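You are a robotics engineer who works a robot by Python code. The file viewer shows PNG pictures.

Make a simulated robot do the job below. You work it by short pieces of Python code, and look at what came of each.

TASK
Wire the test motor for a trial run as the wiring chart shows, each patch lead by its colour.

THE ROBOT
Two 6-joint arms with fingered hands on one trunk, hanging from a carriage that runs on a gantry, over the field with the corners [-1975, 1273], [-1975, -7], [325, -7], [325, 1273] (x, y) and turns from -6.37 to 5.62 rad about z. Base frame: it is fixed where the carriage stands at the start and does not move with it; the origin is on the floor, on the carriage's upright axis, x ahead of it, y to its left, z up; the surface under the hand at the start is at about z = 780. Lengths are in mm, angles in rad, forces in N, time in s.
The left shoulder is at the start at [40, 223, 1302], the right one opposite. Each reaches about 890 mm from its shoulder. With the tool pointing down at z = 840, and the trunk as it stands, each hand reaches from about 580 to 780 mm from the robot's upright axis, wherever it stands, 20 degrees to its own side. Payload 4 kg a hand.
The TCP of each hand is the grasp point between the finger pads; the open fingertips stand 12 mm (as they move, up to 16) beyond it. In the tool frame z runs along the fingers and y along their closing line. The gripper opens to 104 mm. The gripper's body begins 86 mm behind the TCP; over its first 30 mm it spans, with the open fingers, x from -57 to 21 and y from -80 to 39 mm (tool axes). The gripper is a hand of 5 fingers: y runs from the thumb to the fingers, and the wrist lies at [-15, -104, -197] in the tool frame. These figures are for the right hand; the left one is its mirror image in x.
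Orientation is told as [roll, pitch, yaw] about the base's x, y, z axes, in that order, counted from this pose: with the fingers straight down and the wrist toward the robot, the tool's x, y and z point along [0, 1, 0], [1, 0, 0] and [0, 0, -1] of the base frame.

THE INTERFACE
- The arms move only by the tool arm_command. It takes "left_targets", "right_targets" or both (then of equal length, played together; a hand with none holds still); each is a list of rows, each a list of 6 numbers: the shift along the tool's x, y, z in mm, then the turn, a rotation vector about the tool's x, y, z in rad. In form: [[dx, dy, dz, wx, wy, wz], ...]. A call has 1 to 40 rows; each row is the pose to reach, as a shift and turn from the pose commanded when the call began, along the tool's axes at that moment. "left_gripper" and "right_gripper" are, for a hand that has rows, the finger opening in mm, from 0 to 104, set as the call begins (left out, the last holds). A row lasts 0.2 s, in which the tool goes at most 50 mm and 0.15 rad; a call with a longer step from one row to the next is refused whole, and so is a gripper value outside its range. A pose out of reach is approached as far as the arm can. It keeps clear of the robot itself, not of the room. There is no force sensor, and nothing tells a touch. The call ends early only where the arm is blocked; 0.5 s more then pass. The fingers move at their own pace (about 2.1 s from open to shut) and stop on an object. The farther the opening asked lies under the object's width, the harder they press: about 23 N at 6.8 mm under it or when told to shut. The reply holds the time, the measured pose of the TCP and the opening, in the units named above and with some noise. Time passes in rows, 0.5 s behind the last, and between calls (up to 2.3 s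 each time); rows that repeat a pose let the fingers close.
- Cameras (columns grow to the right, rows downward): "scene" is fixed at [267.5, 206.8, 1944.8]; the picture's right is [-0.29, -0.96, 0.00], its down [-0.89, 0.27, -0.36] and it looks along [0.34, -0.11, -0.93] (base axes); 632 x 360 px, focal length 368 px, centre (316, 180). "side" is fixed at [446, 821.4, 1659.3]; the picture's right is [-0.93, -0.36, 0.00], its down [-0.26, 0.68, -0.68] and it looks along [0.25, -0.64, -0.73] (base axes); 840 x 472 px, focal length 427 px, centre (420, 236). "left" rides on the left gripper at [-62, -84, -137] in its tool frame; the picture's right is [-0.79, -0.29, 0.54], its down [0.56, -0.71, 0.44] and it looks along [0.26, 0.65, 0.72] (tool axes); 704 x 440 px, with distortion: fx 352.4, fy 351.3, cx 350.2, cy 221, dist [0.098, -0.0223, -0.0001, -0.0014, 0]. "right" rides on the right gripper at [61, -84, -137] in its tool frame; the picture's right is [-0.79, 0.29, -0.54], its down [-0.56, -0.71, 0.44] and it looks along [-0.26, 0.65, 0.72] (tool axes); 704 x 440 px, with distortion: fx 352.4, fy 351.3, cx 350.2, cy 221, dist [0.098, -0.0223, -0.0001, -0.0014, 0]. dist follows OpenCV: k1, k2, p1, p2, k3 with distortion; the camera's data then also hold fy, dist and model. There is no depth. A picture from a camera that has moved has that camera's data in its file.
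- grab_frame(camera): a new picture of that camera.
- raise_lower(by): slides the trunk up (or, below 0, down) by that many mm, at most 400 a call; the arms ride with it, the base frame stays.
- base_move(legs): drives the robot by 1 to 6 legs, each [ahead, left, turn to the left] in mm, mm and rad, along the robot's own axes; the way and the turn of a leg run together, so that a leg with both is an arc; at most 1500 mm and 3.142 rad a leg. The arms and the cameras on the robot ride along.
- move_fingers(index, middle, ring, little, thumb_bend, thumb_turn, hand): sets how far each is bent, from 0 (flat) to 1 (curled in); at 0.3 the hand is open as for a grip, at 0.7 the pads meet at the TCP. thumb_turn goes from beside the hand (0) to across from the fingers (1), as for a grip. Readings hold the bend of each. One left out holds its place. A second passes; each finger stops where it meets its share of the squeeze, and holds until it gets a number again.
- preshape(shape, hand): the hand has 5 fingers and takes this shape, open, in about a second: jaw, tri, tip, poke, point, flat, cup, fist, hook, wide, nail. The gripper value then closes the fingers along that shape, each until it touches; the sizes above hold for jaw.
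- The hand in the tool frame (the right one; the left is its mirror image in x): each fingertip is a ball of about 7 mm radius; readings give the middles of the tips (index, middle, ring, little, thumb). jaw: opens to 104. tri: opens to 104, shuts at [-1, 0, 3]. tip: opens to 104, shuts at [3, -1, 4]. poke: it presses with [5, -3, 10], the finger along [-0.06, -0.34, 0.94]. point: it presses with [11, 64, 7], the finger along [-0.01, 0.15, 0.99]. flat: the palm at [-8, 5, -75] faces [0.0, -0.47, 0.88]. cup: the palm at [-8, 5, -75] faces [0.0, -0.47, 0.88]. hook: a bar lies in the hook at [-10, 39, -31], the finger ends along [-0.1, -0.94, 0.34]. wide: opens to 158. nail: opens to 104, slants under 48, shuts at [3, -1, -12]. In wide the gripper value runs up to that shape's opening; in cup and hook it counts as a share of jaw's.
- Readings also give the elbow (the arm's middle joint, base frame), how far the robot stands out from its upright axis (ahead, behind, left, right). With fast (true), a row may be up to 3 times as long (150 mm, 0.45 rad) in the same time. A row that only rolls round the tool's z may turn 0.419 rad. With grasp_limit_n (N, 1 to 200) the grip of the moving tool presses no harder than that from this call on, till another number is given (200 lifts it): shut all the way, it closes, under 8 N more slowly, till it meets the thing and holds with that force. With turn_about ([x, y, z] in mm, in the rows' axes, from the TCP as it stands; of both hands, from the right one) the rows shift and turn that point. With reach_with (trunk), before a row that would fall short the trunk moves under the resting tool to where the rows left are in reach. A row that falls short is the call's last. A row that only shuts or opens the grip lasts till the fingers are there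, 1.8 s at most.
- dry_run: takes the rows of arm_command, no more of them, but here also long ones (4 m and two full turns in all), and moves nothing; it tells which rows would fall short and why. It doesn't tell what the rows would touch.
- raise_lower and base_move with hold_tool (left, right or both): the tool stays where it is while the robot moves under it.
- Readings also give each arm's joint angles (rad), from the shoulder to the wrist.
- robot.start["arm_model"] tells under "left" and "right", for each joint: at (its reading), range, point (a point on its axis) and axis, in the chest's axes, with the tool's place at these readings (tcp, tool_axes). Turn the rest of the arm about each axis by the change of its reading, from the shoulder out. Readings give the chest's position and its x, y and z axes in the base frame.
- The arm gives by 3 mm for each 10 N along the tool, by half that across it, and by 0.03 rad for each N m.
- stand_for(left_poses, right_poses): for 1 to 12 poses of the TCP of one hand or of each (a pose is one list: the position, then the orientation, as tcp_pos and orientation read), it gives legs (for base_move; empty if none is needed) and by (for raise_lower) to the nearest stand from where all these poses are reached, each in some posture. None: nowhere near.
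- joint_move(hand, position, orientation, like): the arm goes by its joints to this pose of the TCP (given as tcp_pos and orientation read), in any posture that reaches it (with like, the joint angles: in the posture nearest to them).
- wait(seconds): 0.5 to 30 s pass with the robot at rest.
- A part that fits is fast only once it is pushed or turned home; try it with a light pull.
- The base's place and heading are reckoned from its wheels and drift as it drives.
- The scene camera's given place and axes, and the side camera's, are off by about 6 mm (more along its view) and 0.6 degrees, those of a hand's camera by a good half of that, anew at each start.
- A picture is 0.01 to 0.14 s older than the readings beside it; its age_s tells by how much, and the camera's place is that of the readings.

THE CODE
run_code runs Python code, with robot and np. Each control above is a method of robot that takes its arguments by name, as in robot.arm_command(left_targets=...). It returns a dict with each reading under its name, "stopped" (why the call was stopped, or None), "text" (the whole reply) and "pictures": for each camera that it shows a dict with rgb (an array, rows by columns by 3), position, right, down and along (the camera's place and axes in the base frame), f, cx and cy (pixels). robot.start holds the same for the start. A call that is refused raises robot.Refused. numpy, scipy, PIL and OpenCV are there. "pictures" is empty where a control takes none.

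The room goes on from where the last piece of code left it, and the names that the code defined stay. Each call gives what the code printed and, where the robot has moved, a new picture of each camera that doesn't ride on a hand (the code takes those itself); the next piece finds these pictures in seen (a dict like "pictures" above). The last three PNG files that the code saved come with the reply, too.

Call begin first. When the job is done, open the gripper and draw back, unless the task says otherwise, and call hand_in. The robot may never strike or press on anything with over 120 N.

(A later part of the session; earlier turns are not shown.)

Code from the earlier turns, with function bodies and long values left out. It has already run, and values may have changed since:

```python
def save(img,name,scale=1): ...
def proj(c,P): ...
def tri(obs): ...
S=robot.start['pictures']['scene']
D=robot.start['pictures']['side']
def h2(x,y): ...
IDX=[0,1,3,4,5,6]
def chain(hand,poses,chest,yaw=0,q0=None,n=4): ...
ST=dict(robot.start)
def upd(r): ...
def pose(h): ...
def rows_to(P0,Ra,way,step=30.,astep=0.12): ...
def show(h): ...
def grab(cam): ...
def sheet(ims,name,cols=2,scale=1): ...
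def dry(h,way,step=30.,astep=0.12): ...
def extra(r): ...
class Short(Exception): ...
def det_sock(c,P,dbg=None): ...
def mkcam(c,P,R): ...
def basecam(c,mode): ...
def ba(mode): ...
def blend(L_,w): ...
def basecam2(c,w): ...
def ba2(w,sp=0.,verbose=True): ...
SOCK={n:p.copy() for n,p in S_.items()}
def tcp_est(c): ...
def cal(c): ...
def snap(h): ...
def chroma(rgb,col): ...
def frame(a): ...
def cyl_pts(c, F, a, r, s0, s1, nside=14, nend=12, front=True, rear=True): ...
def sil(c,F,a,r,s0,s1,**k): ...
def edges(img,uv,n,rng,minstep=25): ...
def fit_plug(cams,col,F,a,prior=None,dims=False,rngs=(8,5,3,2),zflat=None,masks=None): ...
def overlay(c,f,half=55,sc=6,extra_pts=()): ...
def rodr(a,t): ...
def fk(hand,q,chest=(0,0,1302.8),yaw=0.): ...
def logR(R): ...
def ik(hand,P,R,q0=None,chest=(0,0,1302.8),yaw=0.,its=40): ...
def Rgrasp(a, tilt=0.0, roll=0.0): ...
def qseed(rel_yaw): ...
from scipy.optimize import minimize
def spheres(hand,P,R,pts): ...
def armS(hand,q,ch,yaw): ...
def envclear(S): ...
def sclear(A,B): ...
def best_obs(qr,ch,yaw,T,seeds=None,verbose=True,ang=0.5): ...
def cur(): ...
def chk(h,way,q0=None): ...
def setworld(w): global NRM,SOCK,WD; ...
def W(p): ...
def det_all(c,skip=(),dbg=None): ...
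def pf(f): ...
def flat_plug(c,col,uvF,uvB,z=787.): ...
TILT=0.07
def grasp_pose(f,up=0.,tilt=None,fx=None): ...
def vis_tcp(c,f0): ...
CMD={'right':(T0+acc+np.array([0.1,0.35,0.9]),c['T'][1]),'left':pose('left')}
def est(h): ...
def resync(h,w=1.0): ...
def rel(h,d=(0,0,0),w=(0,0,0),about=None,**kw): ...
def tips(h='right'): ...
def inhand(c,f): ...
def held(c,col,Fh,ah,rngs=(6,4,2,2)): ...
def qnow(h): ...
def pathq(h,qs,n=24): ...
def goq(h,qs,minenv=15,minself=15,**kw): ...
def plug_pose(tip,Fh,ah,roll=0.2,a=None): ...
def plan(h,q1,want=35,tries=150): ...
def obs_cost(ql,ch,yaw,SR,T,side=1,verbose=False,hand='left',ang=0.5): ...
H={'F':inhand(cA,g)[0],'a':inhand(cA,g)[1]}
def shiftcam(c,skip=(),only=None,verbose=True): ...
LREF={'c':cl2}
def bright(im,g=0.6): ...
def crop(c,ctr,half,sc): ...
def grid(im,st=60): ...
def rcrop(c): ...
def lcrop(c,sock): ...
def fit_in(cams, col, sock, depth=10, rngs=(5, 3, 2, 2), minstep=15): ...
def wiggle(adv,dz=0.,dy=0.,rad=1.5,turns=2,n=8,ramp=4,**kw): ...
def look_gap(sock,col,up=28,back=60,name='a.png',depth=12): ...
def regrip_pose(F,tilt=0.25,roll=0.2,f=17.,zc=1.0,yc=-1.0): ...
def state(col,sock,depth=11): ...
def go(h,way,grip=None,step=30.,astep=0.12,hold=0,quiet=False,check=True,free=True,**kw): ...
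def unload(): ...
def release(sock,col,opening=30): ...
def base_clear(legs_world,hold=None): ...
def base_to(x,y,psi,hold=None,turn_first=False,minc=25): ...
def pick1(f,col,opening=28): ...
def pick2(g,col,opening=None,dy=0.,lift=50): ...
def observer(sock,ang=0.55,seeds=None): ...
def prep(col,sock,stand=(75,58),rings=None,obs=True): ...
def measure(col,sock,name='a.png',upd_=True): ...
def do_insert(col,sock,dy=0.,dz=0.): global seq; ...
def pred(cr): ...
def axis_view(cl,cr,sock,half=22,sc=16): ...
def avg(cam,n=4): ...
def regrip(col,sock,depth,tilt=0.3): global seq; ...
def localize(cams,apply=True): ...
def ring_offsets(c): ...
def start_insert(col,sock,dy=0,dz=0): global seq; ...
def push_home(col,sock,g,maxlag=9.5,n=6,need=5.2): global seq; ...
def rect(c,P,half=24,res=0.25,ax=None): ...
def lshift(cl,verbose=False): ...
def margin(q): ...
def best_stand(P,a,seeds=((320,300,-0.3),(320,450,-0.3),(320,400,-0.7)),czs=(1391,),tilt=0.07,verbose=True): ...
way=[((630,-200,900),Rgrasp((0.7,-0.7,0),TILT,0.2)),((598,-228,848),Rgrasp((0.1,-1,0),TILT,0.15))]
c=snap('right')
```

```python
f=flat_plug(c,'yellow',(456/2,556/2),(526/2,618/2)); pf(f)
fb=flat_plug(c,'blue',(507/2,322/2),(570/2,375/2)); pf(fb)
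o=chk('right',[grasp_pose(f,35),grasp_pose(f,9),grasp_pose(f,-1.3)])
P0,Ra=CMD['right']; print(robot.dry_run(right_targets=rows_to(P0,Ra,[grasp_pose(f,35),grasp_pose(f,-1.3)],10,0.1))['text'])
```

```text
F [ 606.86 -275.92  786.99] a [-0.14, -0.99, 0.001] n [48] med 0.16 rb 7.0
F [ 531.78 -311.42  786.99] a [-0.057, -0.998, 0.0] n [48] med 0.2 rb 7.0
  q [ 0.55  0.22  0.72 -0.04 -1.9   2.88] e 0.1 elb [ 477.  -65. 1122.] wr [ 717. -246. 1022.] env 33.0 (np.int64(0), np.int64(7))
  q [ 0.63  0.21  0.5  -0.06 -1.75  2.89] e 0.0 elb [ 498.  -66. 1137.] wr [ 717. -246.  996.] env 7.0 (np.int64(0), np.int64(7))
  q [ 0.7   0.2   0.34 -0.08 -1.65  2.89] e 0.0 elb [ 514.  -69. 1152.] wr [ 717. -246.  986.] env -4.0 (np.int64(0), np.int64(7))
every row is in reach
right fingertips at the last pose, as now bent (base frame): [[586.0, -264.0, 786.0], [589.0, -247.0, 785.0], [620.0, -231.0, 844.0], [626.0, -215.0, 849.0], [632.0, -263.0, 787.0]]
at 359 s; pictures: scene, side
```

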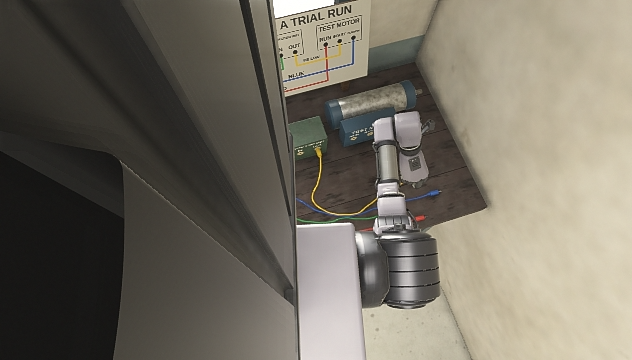

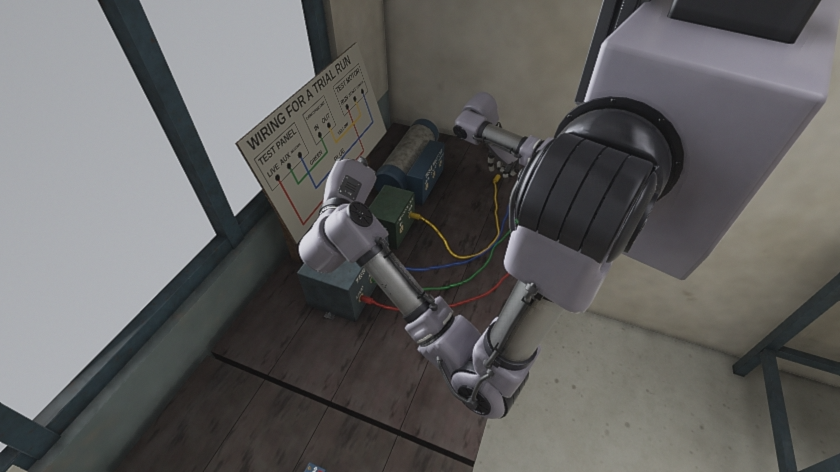

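```python
g=pick1(f,'yellow',28)
assert g['med']<0.4 and abs(g['F']-f['F']).max()<3
c5=pick2(g,'yellow',lift=36)
```

```text
q [ 0.55  0.22  0.72 -0.04 -1.9   2.88] e 0.1 elb [ 477.  -65. 1122.] wr [ 717. -246. 1022.] env 33.0 (np.int64(0), np.int64(7))
right t 359.8 P [ 607.58 -259.96  827.35] err [-1.59 -0.38  0.9 ] [ 4.  5. -0.] w 30.0 q [ 0.55  0.22  0.72 -0.04 -1.9   2.87] []
F [ 606.75 -274.29  786.99] a [-0.153, -0.988, -0.0] n [36] med 0.27 rb 7.0
right t 361.0 P [ 609.16 -257.64  800.41] err [-0.11  0.35 -0.04] [ 2. -1. -1.] w 30.0 q [ 0.63  0.21  0.51 -0.05 -1.76  2.9 ] []
F [ 606.7  -275.28  786.96] a [-0.148, -0.989, 0.001] n [43] med 0.26 rb 7.0
(array([16.64,  0.01, 14.95]), array([ 1.  , -0.01,  0.07]))
right t 362.4 P [ 607.56 -258.03  791.81] err [-1.57  0.94  1.66] [ 4.  3. -6.] w 27.4 q [ 0.68  0.2   0.37 -0.06 -1.68  2.9 ] []
w 27.4 tips [[7.4, 20.2, 4.7], [-10.7, 21.1, 2.7], [1.1, -16.1, 2.0]]
right t 363.5 P [ 608.67 -258.54  792.1 ] err [-0.47  0.43  1.95] [ 3. -0. -5.] w 21.3 q [ 0.68  0.2   0.37 -0.06 -1.68  2.9 ] []
w 21.3 tips [[7.4, 20.2, 4.7], [-9.9, 11.5, 3.4], [0.9, -17.7, 2.8]]
F [ 606.02 -276.64  787.  ] a [-0.413, -0.911, 0.0] n [7] med 0.11 rb 7.0
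{'F': array([17.99,  0.08,  6.05]), 'a': array([0.96, 0.27, 0.07])}
right t 365.2 P [ 608.45 -259.81  808.72] err [-0.69 -0.84 -1.42] [ 1.  0. -5.] w 14.4 q [ 0.6   0.21  0.59 -0.04 -1.81  2.89] []
right t 366.0 P [ 608.75 -257.03  825.55] err [-0.39  1.93 -0.59] [ 2. -0. -4.] w 14.4 q [ 0.55  0.22  0.73 -0.03 -1.9   2.89] []
w 14.4 tips [[6.4, 13.5, 1.9], [-10.1, 6.8, 2.7], [1.5, -12.3, 1.9]]
at 366 s; pictures: scene, side, a.png
```

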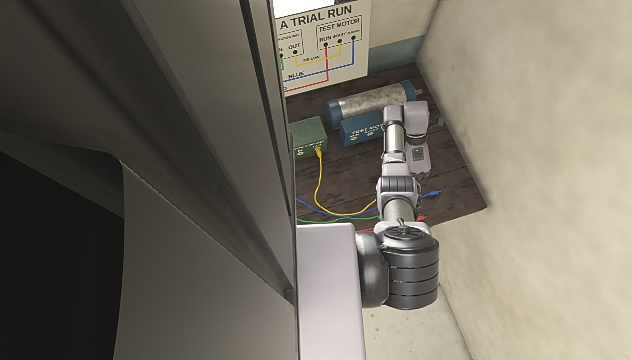

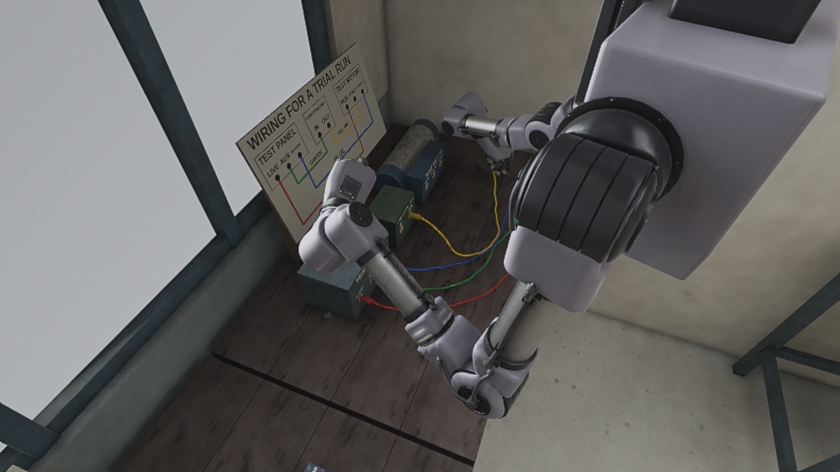

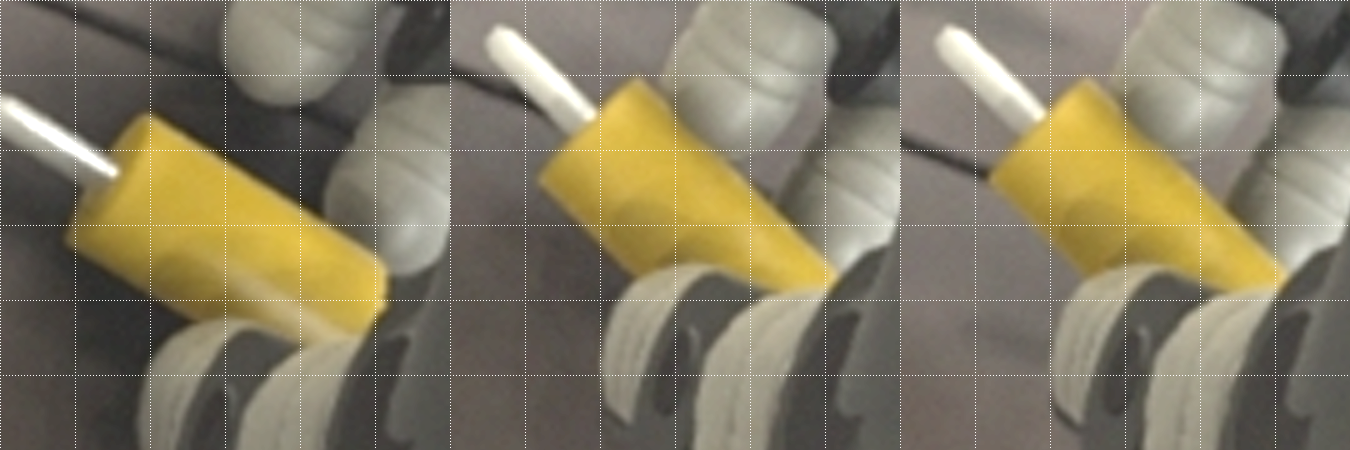

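```python
rel('right',(0,0,-33),step=6,hold=1,free=False)
rel('right',grip=30,hold=2,free=False); tips()
rel('right',(0,0,22),step=6,hold=1); c=snap('right'); save(c['rgb'][180:440,180:500],'a.png',3)
f=fit_plug([c],'yellow',g['F'],g['a'],zflat=787,rngs=(12,8,5,3,2)); pf(f); save(overlay(c,f),'b.png')
```

```text
right t 367.7 P [ 608.16 -258.67  793.79] err [-0.9  -0.09  0.76] [ 1.  2. -5.] w 13.4 q [ 0.66  0.2   0.42 -0.06 -1.7   2.9 ] []
right t 369.5 P [ 608.05 -258.71  793.49] err [-1.01 -0.14  0.46] [ 1.  1. -4.] w 29.7 q [ 0.66  0.2   0.42 -0.06 -1.7   2.9 ] []
w 29.7 tips [[6.8, 22.3, 3.1], [-10.1, 21.9, 3.9], [-0.1, -23.5, 3.8]]
right t 370.6 P [ 609.03 -259.56  816.  ] err [-0.03 -0.98  0.97] [ 1. -1. -4.] w 29.7 q [ 0.58  0.21  0.65 -0.04 -1.85  2.89] []
F [ 604.41 -275.34  786.98] a [-0.416, -0.909, -0.0] n [39] med 0.29 rb 7.0
at 371 s; pictures: scene, side, a.png, b.png
```

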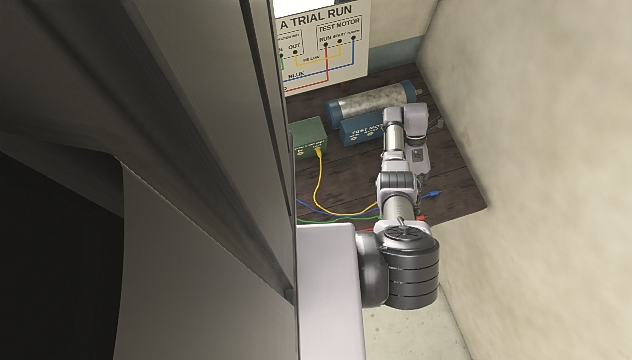

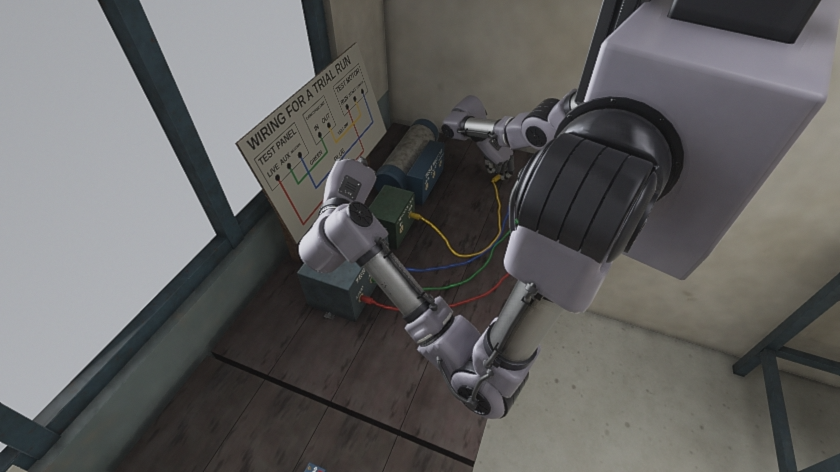

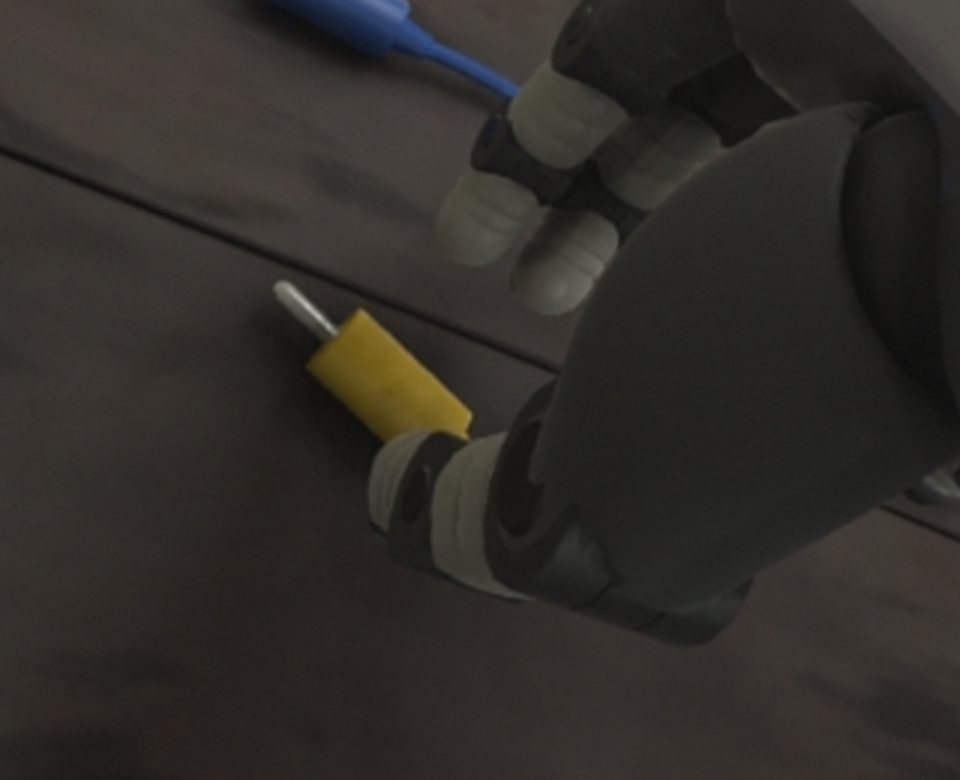

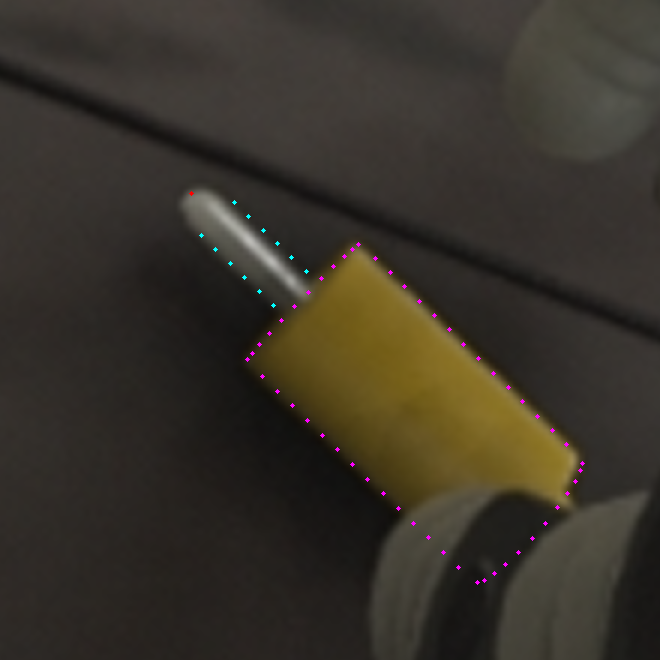

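```python
def turn_plug(f,col,a_hand,ang,shift=(0,0,0),z=792.6):
    ctr=f['F']-f['a']*15; R=Rgrasp(a_hand,TILT); P=np.r_[ctr[:2],z]
    chk('right',[(P+[0,0,12],R),(P,R)])
    go('right',(P+[0,0,12],R),step=8,hold=1); go('right',(P,R),step=3,hold=1,free=False)
    rel('right',grip=0,hold=4,grasp_limit_n=8,free=False); tips(); c1=snap('right')
    rel('right',(0,0,5),step=3,free=False)
    rel('right',shift,w=(0,0,ang),astep=0.08,step=8,hold=1,check=True); c2=snap('right')
    P,R=CMD['right']; go('right',(np.r_[P[:2],z+0.5],R),step=3,hold=1,free=False)
    rel('right',grip=30,hold=2,free=False)
    rel('right',(0,0,20),step=6,hold=1); c=snap('right')
    a=rodr((0,0,1),ang)@f['a']; F=ctr+np.array(shift)+a*15
    g=fit_plug([c],col,F,a,zflat=787,rngs=(12,8,5,3,2)); pf(g); sheet([rcrop(c1),rcrop(c2),bright(overlay(c,g,45,5))],'a.png',3); return g
f=turn_plug(f,'yellow',(-0.21,-1,0),0.65,shift=(6,4,0))
```

```text
q [ 0.67  0.22  0.44 -0.03 -1.74  2.93] e 0.0 elb [ 506.  -72. 1147.] wr [ 719. -255. 1000.] env 11.0 (np.int64(0), np.int64(7))
  q [ 0.78  0.21  0.18 -0.05 -1.59  2.94] e 1.2 elb [ 532.  -77. 1174.] wr [ 717. -254.  989.] env -1.0 (np.int64(0), np.int64(7))
right t 371.4 P [ 610.91 -260.69  805.07] err [0.25 1.01 0.47] [ 4. -1.  1.] w 29.7 q [ 0.67  0.22  0.45 -0.02 -1.75  2.93] []
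right t 372.8 P [ 609.   -260.98  792.81] err [-1.65  0.72  0.21] [ 3. -1.  2.] w 29.6 q [ 0.78  0.21  0.19 -0.05 -1.59  2.93] []
right t 375.1 P [ 609.29 -261.47  793.15] err [-1.37  0.23  0.55] [ 1. -2.  2.] w 5.8 q [ 0.78  0.21  0.19 -0.05 -1.59  2.93] []
w 5.8 tips [[6.6, 12.1, 5.5], [-10.1, 10.5, 4.0], [-0.7, -12.6, 2.7]]
right t 376.0 P [ 609.86 -260.08  797.6 ] err [-0.8   1.62 -0.  ] [2. 1. 1.] w 5.7 q [ 0.7   0.21  0.35 -0.04 -1.69  2.93] []
right t 378.2 P [ 616.06 -257.62  797.  ] err [-0.59  0.08 -0.6 ] [ 2.  1. -2.] w 5.7 q [ 0.4   0.14  0.85 -0.35 -1.69  2.42] []
right t 378.9 P [ 617.01 -258.01  793.41] err [ 0.48 -0.33  0.31] [-0. -0. -3.] w 5.7 q [ 0.41  0.14  0.82 -0.35 -1.67  2.43] []
right t 381.0 P [ 615.5  -258.46  792.89] err [-1.04 -0.77 -0.21] [ 1.  2. -3.] w 30.1 q [ 0.41  0.14  0.82 -0.35 -1.67  2.43] []
right t 382.2 P [ 616.69 -258.27  813.14] err [ 0.15 -0.59  0.04] [ 1. -2. -3.] w 29.2 q [ 0.39  0.15  0.92 -0.35 -1.74  2.4 ] []
F [ 618.72 -277.21  786.99] a [0.481, -0.877, 0.0] n [37] med 0.26 rb 7.0
at 382 s; pictures: scene, side, a.png
```

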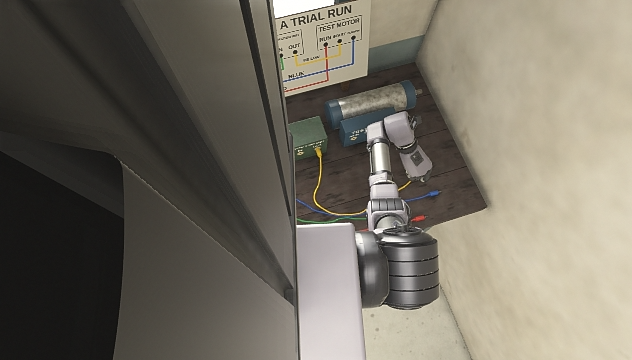

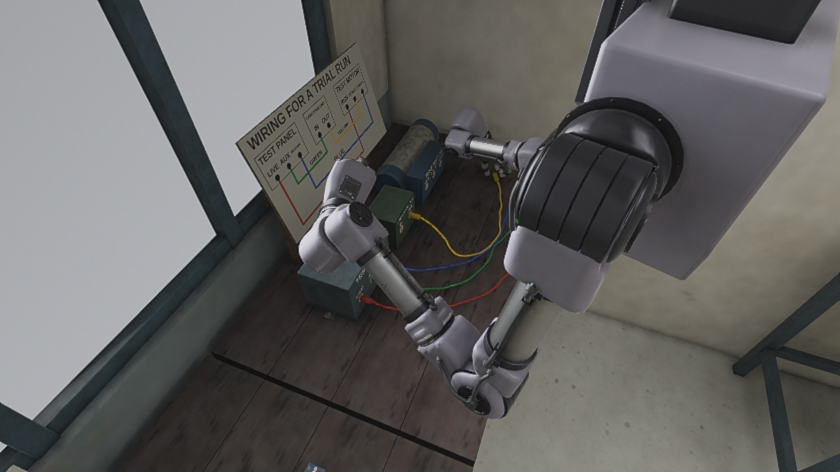

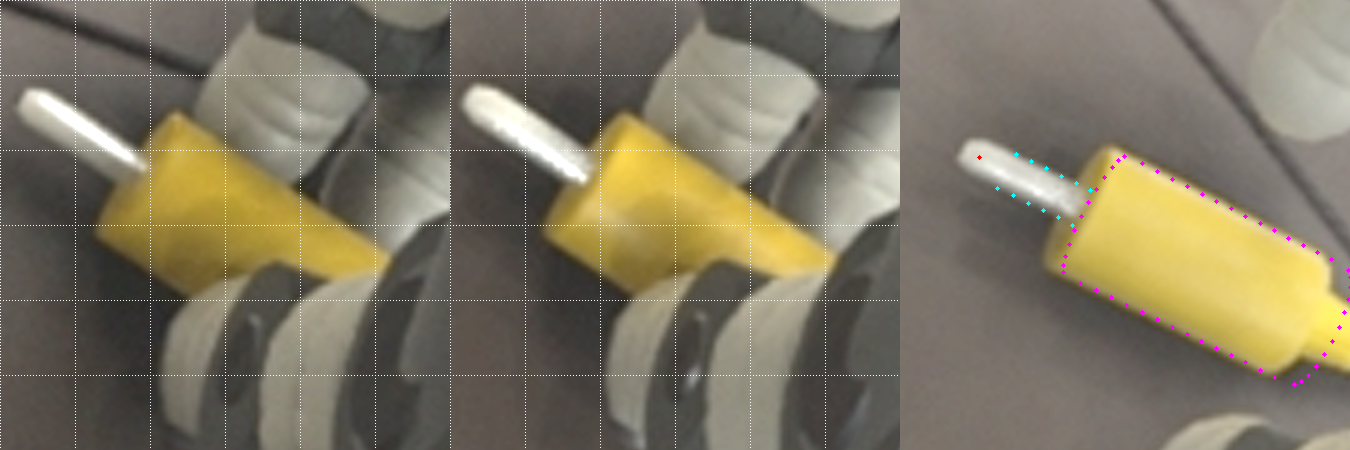

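```python
def pick2(g,col,opening=None,dy=0.,lift=40,dz=0.0):
    if opening: rel('right',grip=opening,hold=2,quiet=True)
    P,R=grasp_pose(g,dz); P=P+R[:,1]*dy
    go('right',(P,R),hold=1,step=3,free=False); tips()
    rel('right',-R[:,1]*dy,grip=0,hold=4,grasp_limit_n=12,free=False); tips(); c3=snap('right')
    g3=fit_plug([c3],col,g['F'],g['a'],zflat=787,rngs=(4,2)); pf(g3); H['F'],H['a']=inhand(c3,g3); print(H)
    if ST['right_grip_width']>12.5: save(rcrop(c3),'a.png'); raise Short('not closed')
    rel('right',(0,0,20),step=4,hold=1,free=False); c4=snap('right')
    rel('right',(0,0,lift-20),step=8,hold=1); tips(); c5=snap('right')
    sheet([rcrop(c3),rcrop(c4),rcrop(c5)],'a.png',3); return c5
c=snap('right'); f=fit_plug([c],'yellow',f['F']+f['a']*2.2,f['a'],zflat=787,rngs=(3,2)); pf(f)
go('right',grasp_pose(f,9),hold=1,step=8); c=snap('right'); g=fit_plug([c],'yellow',f['F'],f['a'],zflat=787,rngs=(3,2)); pf(g); print(inhand(c,g)); save(overlay(c,g),'b.png')
c5=pick2(g,'yellow')
```

```text
F [ 619.96 -279.54  786.98] a [0.48, -0.877, 0.001] n [39] med 0.25 rb 7.0
right t 383.1 P [ 612.61 -264.89  801.  ] err [0.58 0.19 0.56] [ 3. -0.  1.] w 29.2 q [ 0.37  0.15  0.9  -0.36 -1.68  2.36] []
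F [ 619.73 -279.45  786.97] a [0.477, -0.879, 0.001] n [45] med 0.2 rb 7.0
(array([15.25,  1.23, 15.07]), array([1.  , 0.01, 0.07]))
right t 384.2 P [ 611.89 -264.42  792.65] err [0.04 0.53 1.21] [1. 3. 6.] w 29.3 q [ 0.38  0.15  0.85 -0.37 -1.65  2.37] []
w 29.3 tips [[8.4, 23.2, 5.2], [-9.8, 22.1, 3.7], [0.1, -23.1, 3.0]]
right t 386.5 P [ 611.91 -266.16  791.73] err [ 0.06 -1.21  0.29] [ 1. -1.  5.] w 9.6 q [ 0.38  0.15  0.85 -0.37 -1.64  2.37] []
w 9.6 tips [[6.7, 10.9, 3.9], [-9.9, 10.7, 3.0], [0.3, -11.7, 3.1]]
F [ 621.54 -278.96  787.  ] a [0.488, -0.873, 0.0] n [23] med 0.17 rb 7.0
{'F': array([15.37, -1.49,  5.75]), 'a': array([ 1.  , -0.01,  0.07])}
right t 387.8 P [ 612.34 -264.86  810.71] err [ 0.49  0.08 -0.74] [ 2. -2.  5.] w 9.5 q [ 0.36  0.16  0.96 -0.36 -1.72  2.34] []
right t 388.8 P [ 611.29 -264.33  830.03] err [-0.56  0.62 -1.41] [ 2. -1.  5.] w 9.5 q [ 0.34  0.17  1.05 -0.36 -1.78  2.32] []
w 9.5 tips [[6.7, 10.9, 3.9], [-9.8, 12.6, 3.0], [0.3, -11.7, 3.1]]
at 389 s; pictures: scene, side, b.png, a.png
```

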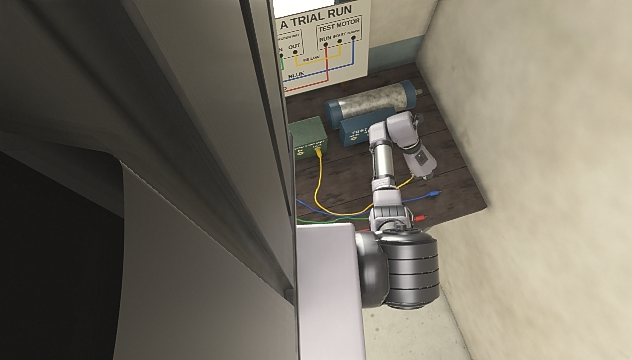

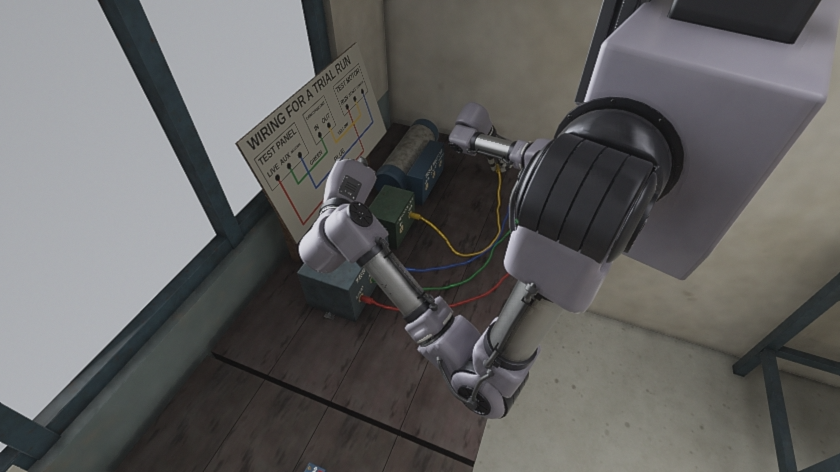

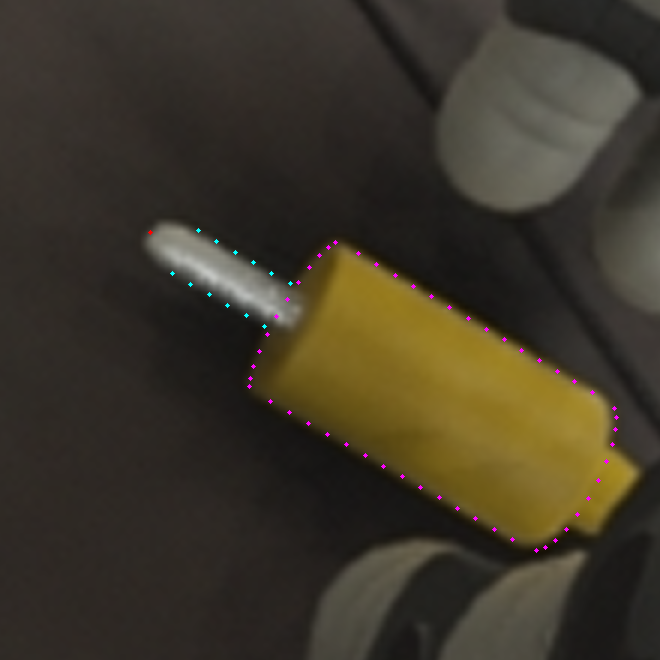

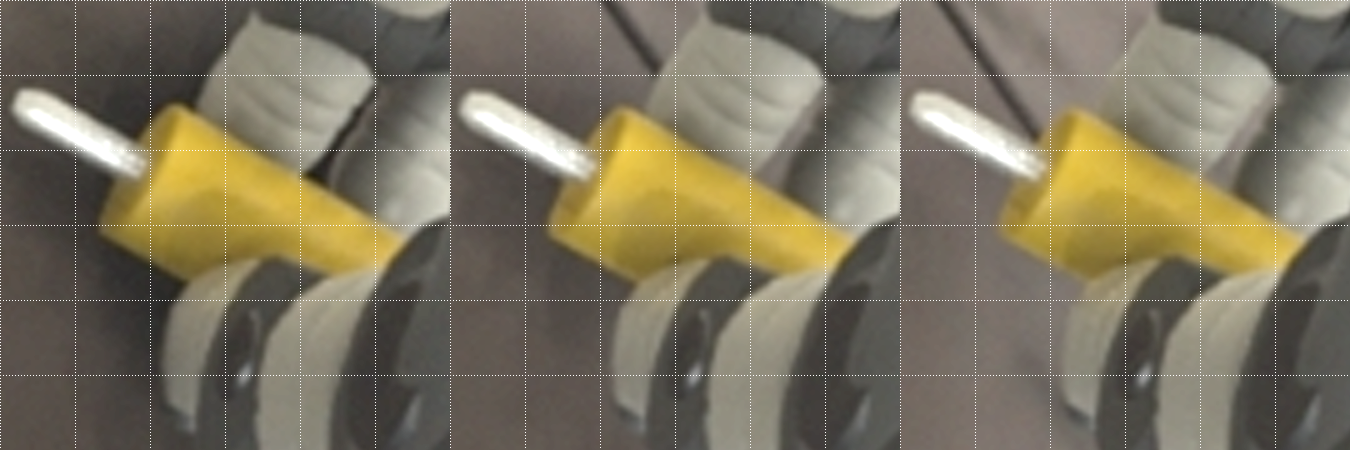

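```python
H['F']=H['F']+[0,0,1.2]
way=[((670,-245,840),Rgrasp((0.85,-0.5,0),TILT,0.15)),plug_pose(SOCK['START']-NRM*60,H['F'],H['a'])]
chk('right',way); go('right',way,step=12,astep=0.07,hold=1)
base_to(258,280,-0.28,hold='right')
g=prep('yellow','START',stand=(72,64,57))
```

```text
q [ 0.28  0.14  1.22 -0.36 -1.56  1.85] e 0.0 elb [ 406.  -19. 1072.] wr [ 683. -167. 1049.] env 45.0 (np.int64(0), np.int64(7))
  q [ 0.16 -0.    1.4  -0.43 -1.4   1.39] e 0.0 elb [ 382.   37. 1056.] wr [ 666.  -96. 1047.] env 39.0 (np.int64(0), np.int64(7))
right t 392.7 P [ 695.42 -159.11  833.42] err [ 1.24  0.42 -1.32] [ 0. -1. -0.] w 8.9 q [ 0.16 -0.    1.39 -0.43 -1.4   1.4 ] []
base clearance {'left': np.float64(85.82334835299457), 'right': np.float64(67.62292297329778)}
base (array([ 257.1,  279.8, 1390.8]), np.float64(-0.27952215228364025)) []
right t 395.9 P [ 682.35 -158.58  835.6 ] err [0.17 0.94 0.85] [ 0. -2. -5.] w 8.9 q [ 0.32 -0.06  1.18 -0.48 -1.35  1.42] []
right t 396.6 P [ 689.73 -159.83  834.32] err [-0.45 -0.31 -0.42] [ 0.  2. -5.] w 7.2 q [ 0.35 -0.06  1.13 -0.49 -1.33  1.43] []
right t 397.2 P [ 697.22 -158.63  835.1 ] err [0.04 0.89 0.36] [0. 1. 4.] w 7.4 q [ 0.37 -0.06  1.11 -0.49 -1.33  1.43] []
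world [-0.18  0.35  0.13] 0.0006 rms 0.78 [['START', 'COM'], ['START', 'COM'], ['RUN', 'START', 'COM']]
  d 384.0 u [ 0.46 -0.88 -0.16] px 600.0 340.0 env 42.0 self 73.0 ql [ 0.05 -0.18  1.23  2.09 -0.92 -2.33] P [729.  79. 931.] C [597. 180. 890.] o [ 0.19 -1.25 -1.19]
path clear env 41 self 73 8
left t 399.4 P [727.02  81.14 929.75] err [-2.44  2.01 -1.3 ] [3. 3. 3.] w 8.0 q [ 0.04 -0.18  1.24  2.09 -0.91 -2.33] []
right t 400.6 P [ 725.97 -157.82  836.71] err [1.37 1.15 1.78] [ 1. -1.  4.] w 7.3 q [ 0.46 -0.07  0.97 -0.5  -1.29  1.46] []
  cam fix ['RUN', 'START', 'COM'] [-0.06 -0.42  0.74  2.9  -0.72 -0.72] [ 0.03  0.01 -0.21 -0.2   0.08  0.13]
['RUN', 'COM']
tip-sock [-28.3    0.64   0.46] a [0.999, -0.039, -0.028] n [28, 32] med 0.26 inhand [15.15 -0.96  7.84] [0.995, 0.041, 0.09] T-cmd [1.59 1.26 1.46]
at 401 s; pictures: scene, side, a.png, b.png
```

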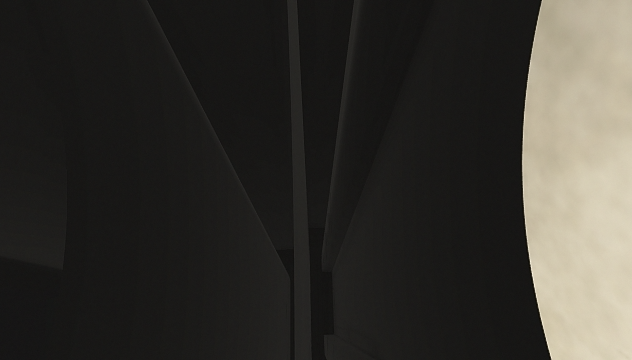

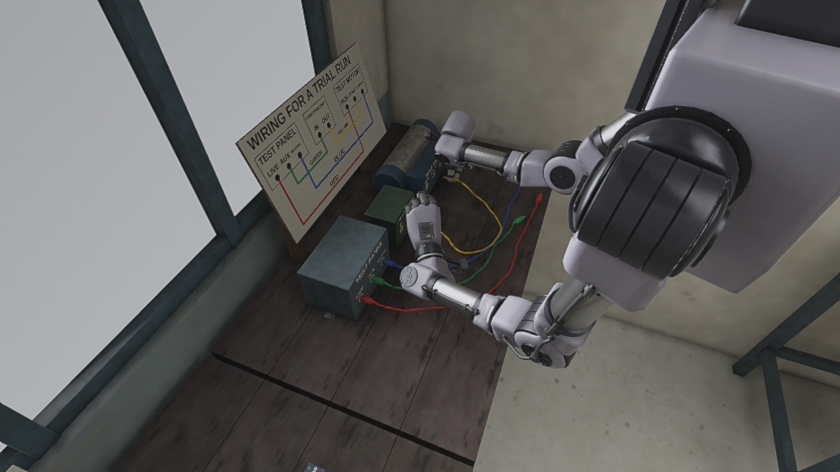

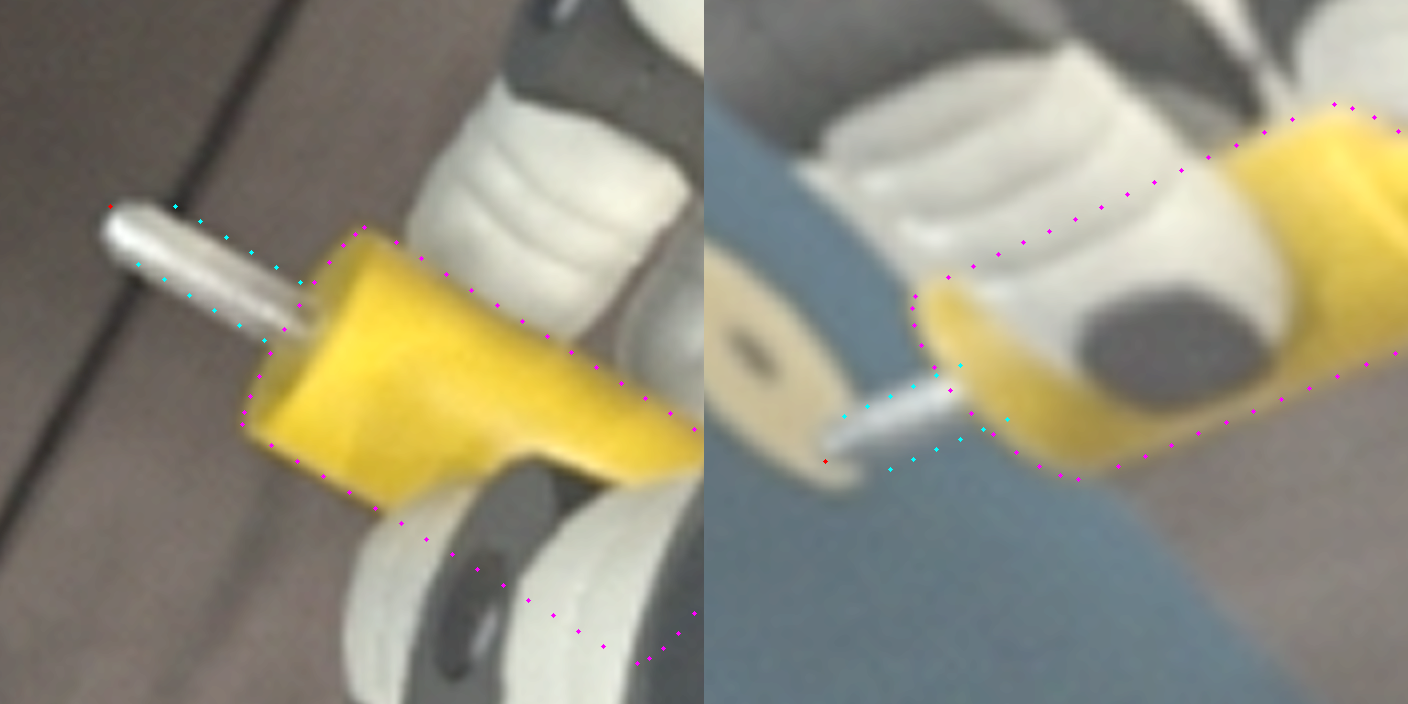

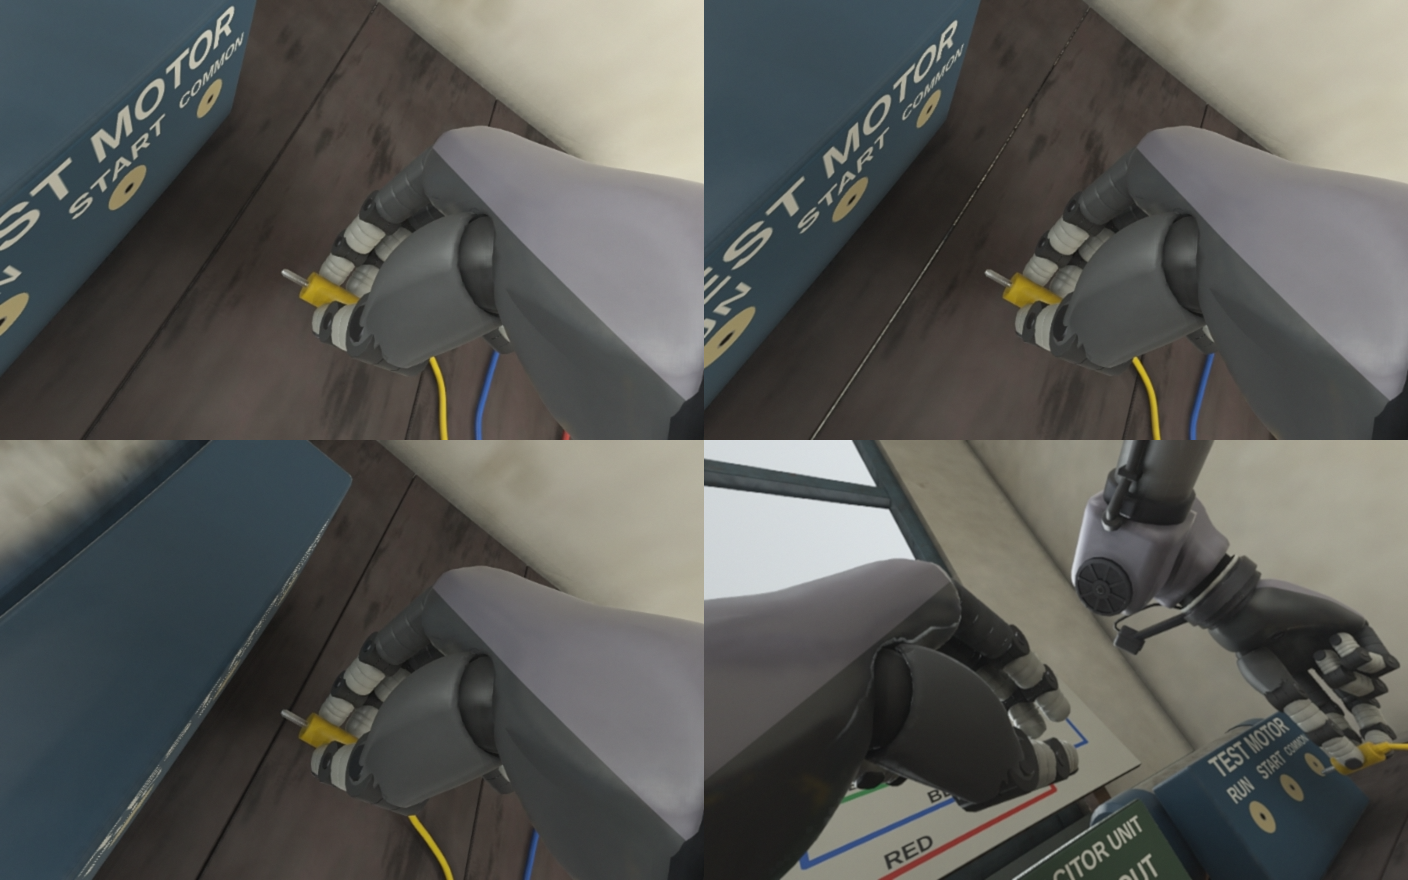

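```python
def pin_refine(cr):
    lum=cr['rgb'].astype(np.float32).mean(2)**0.6*8
    for it in range(2):
        g=pred(cr); uv,n,k=sil(cr,g['F'],g['a'],1.9,4.5,11.5,nside=8,front=False,rear=False); e=edges(lum,uv,n,3,8)
        d=np.array([np.nan if p is None else (p-u)@nn for p,u,nn in zip(e,uv,n)]); off=(np.nanmedian(d[:8])-np.nanmedian(d[8:]))/2
        if np.isnan(off): print('no pin edges'); return
        Ry=cr['T'][1][:,1]; M=g['F']+8*g['a']; j=(proj(cr,M+Ry)[0]-proj(cr,M)[0])@n[0]; dy=off/j
        H['a']=H['a']+np.array([0,dy/18,0]); H['F']=H['F']+np.array([0,dy*10/18,0])
        print('  pin dy',round(dy,2),'sides',np.nanmedian(d[:8]).round(2),np.nanmedian(d[8:]).round(2))
    print(H)
cr=snap('right'); pin_refine(cr); save(bright(overlay(cr,pred(cr),44,8),.8),'c.png')
LREF['rings']=['RUN']; start_insert('yellow','START')
```

```text
pin dy -0.46 sides -0.97 0.74
  pin dy -0.0 sides -0.14 -0.13
{'F': array([15.15, -1.22,  7.84]), 'a': array([1.  , 0.02, 0.09])}
right t 402.0 P [ 749.87 -159.74  834.83] err [-0.77 -0.59 -0.65] [-4.  1. -2.] w 6.9 q [ 0.53 -0.08  0.84 -0.52 -1.22  1.49] []
pred tip [-4.08 -0.52 -0.38]
at 402 s; pictures: scene, side, c.png, a.png, b.png
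```

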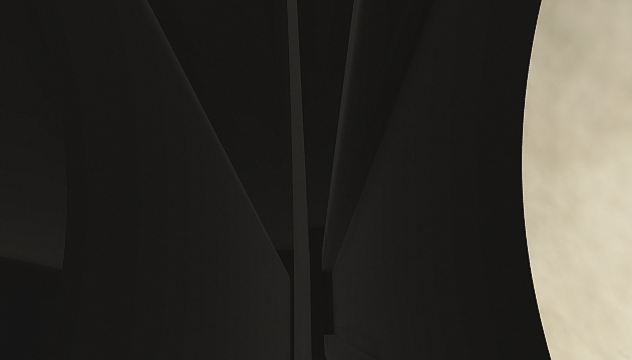

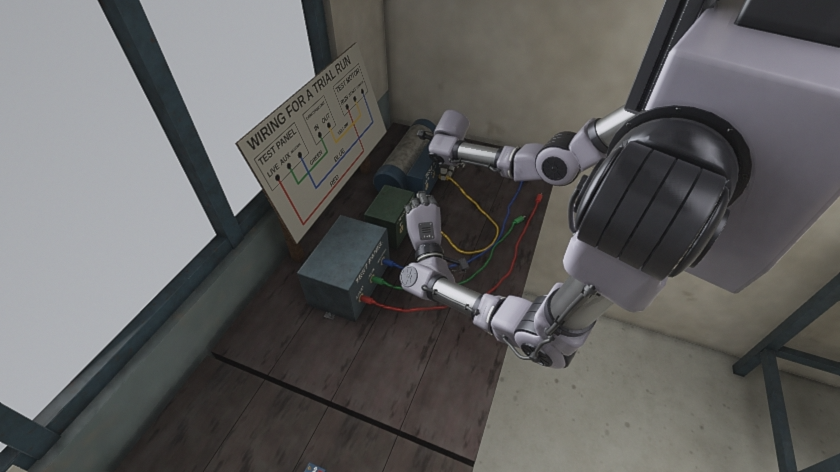

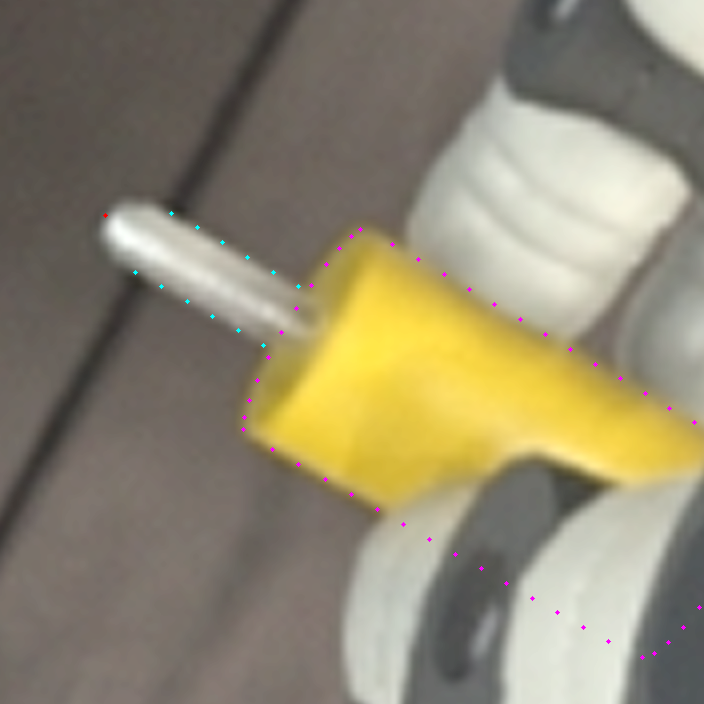

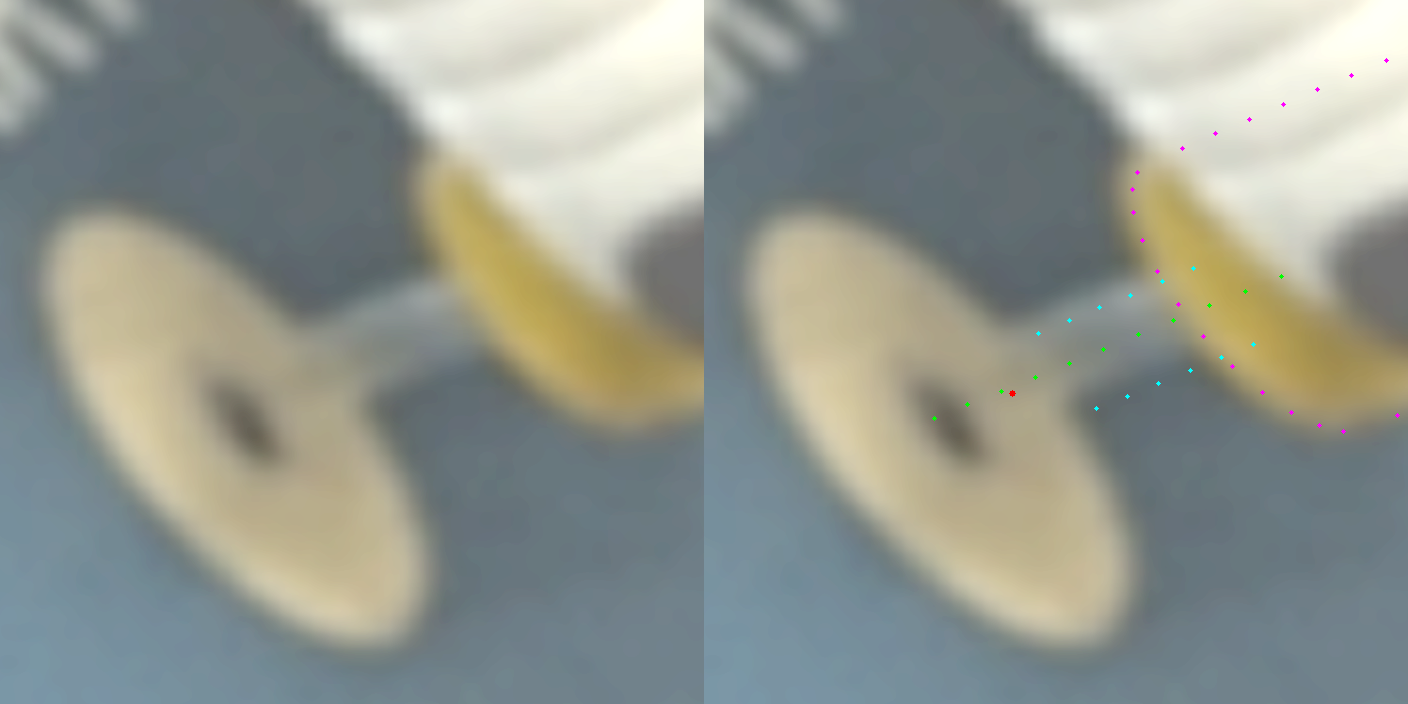

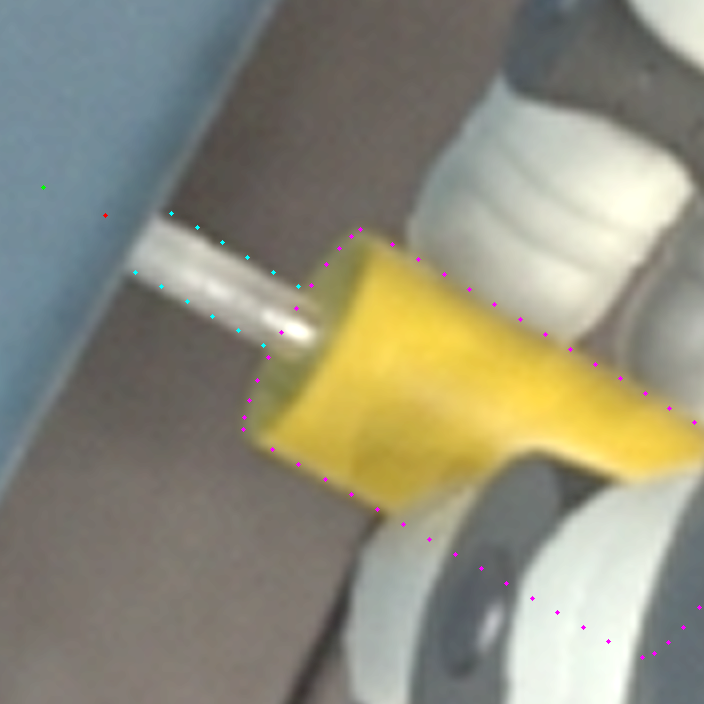

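```python
g=do_insert('yellow','START',dy=0.1,dz=-0.3)
```

```text
right t 403.9 P [ 758.38 -160.21  835.92] err [-2.26 -1.17 -0.26] [-6.  5. -1.] w 7.2 q [ 0.57 -0.08  0.78 -0.52 -1.2   1.51] []
  depth 4.59 a [0.999, 0.032, 0.007] n [20, 34] med 0.29
(array([15.45, -1.49,  8.6 ]), array([ 1.  , -0.02,  0.08]))
right t 406.0 P [ 762.48 -160.5   835.42] err [-3.16 -1.46 -1.76] [-4.  7.  0.] w 7.3 q [ 0.59 -0.08  0.73 -0.53 -1.19  1.52] []
  depth 7.96 a [0.999, 0.046, 0.023] n [14, 26] med 0.26
(array([14.97, -1.98,  8.16]), array([ 1.  , -0.04,  0.07]))
w 7.3 tips [[5.9, 10.6, 4.5], [-10.1, 11.0, 4.6], [-1.1, -13.2, 2.9]]
at 406 s; pictures: scene, side, b.png
```

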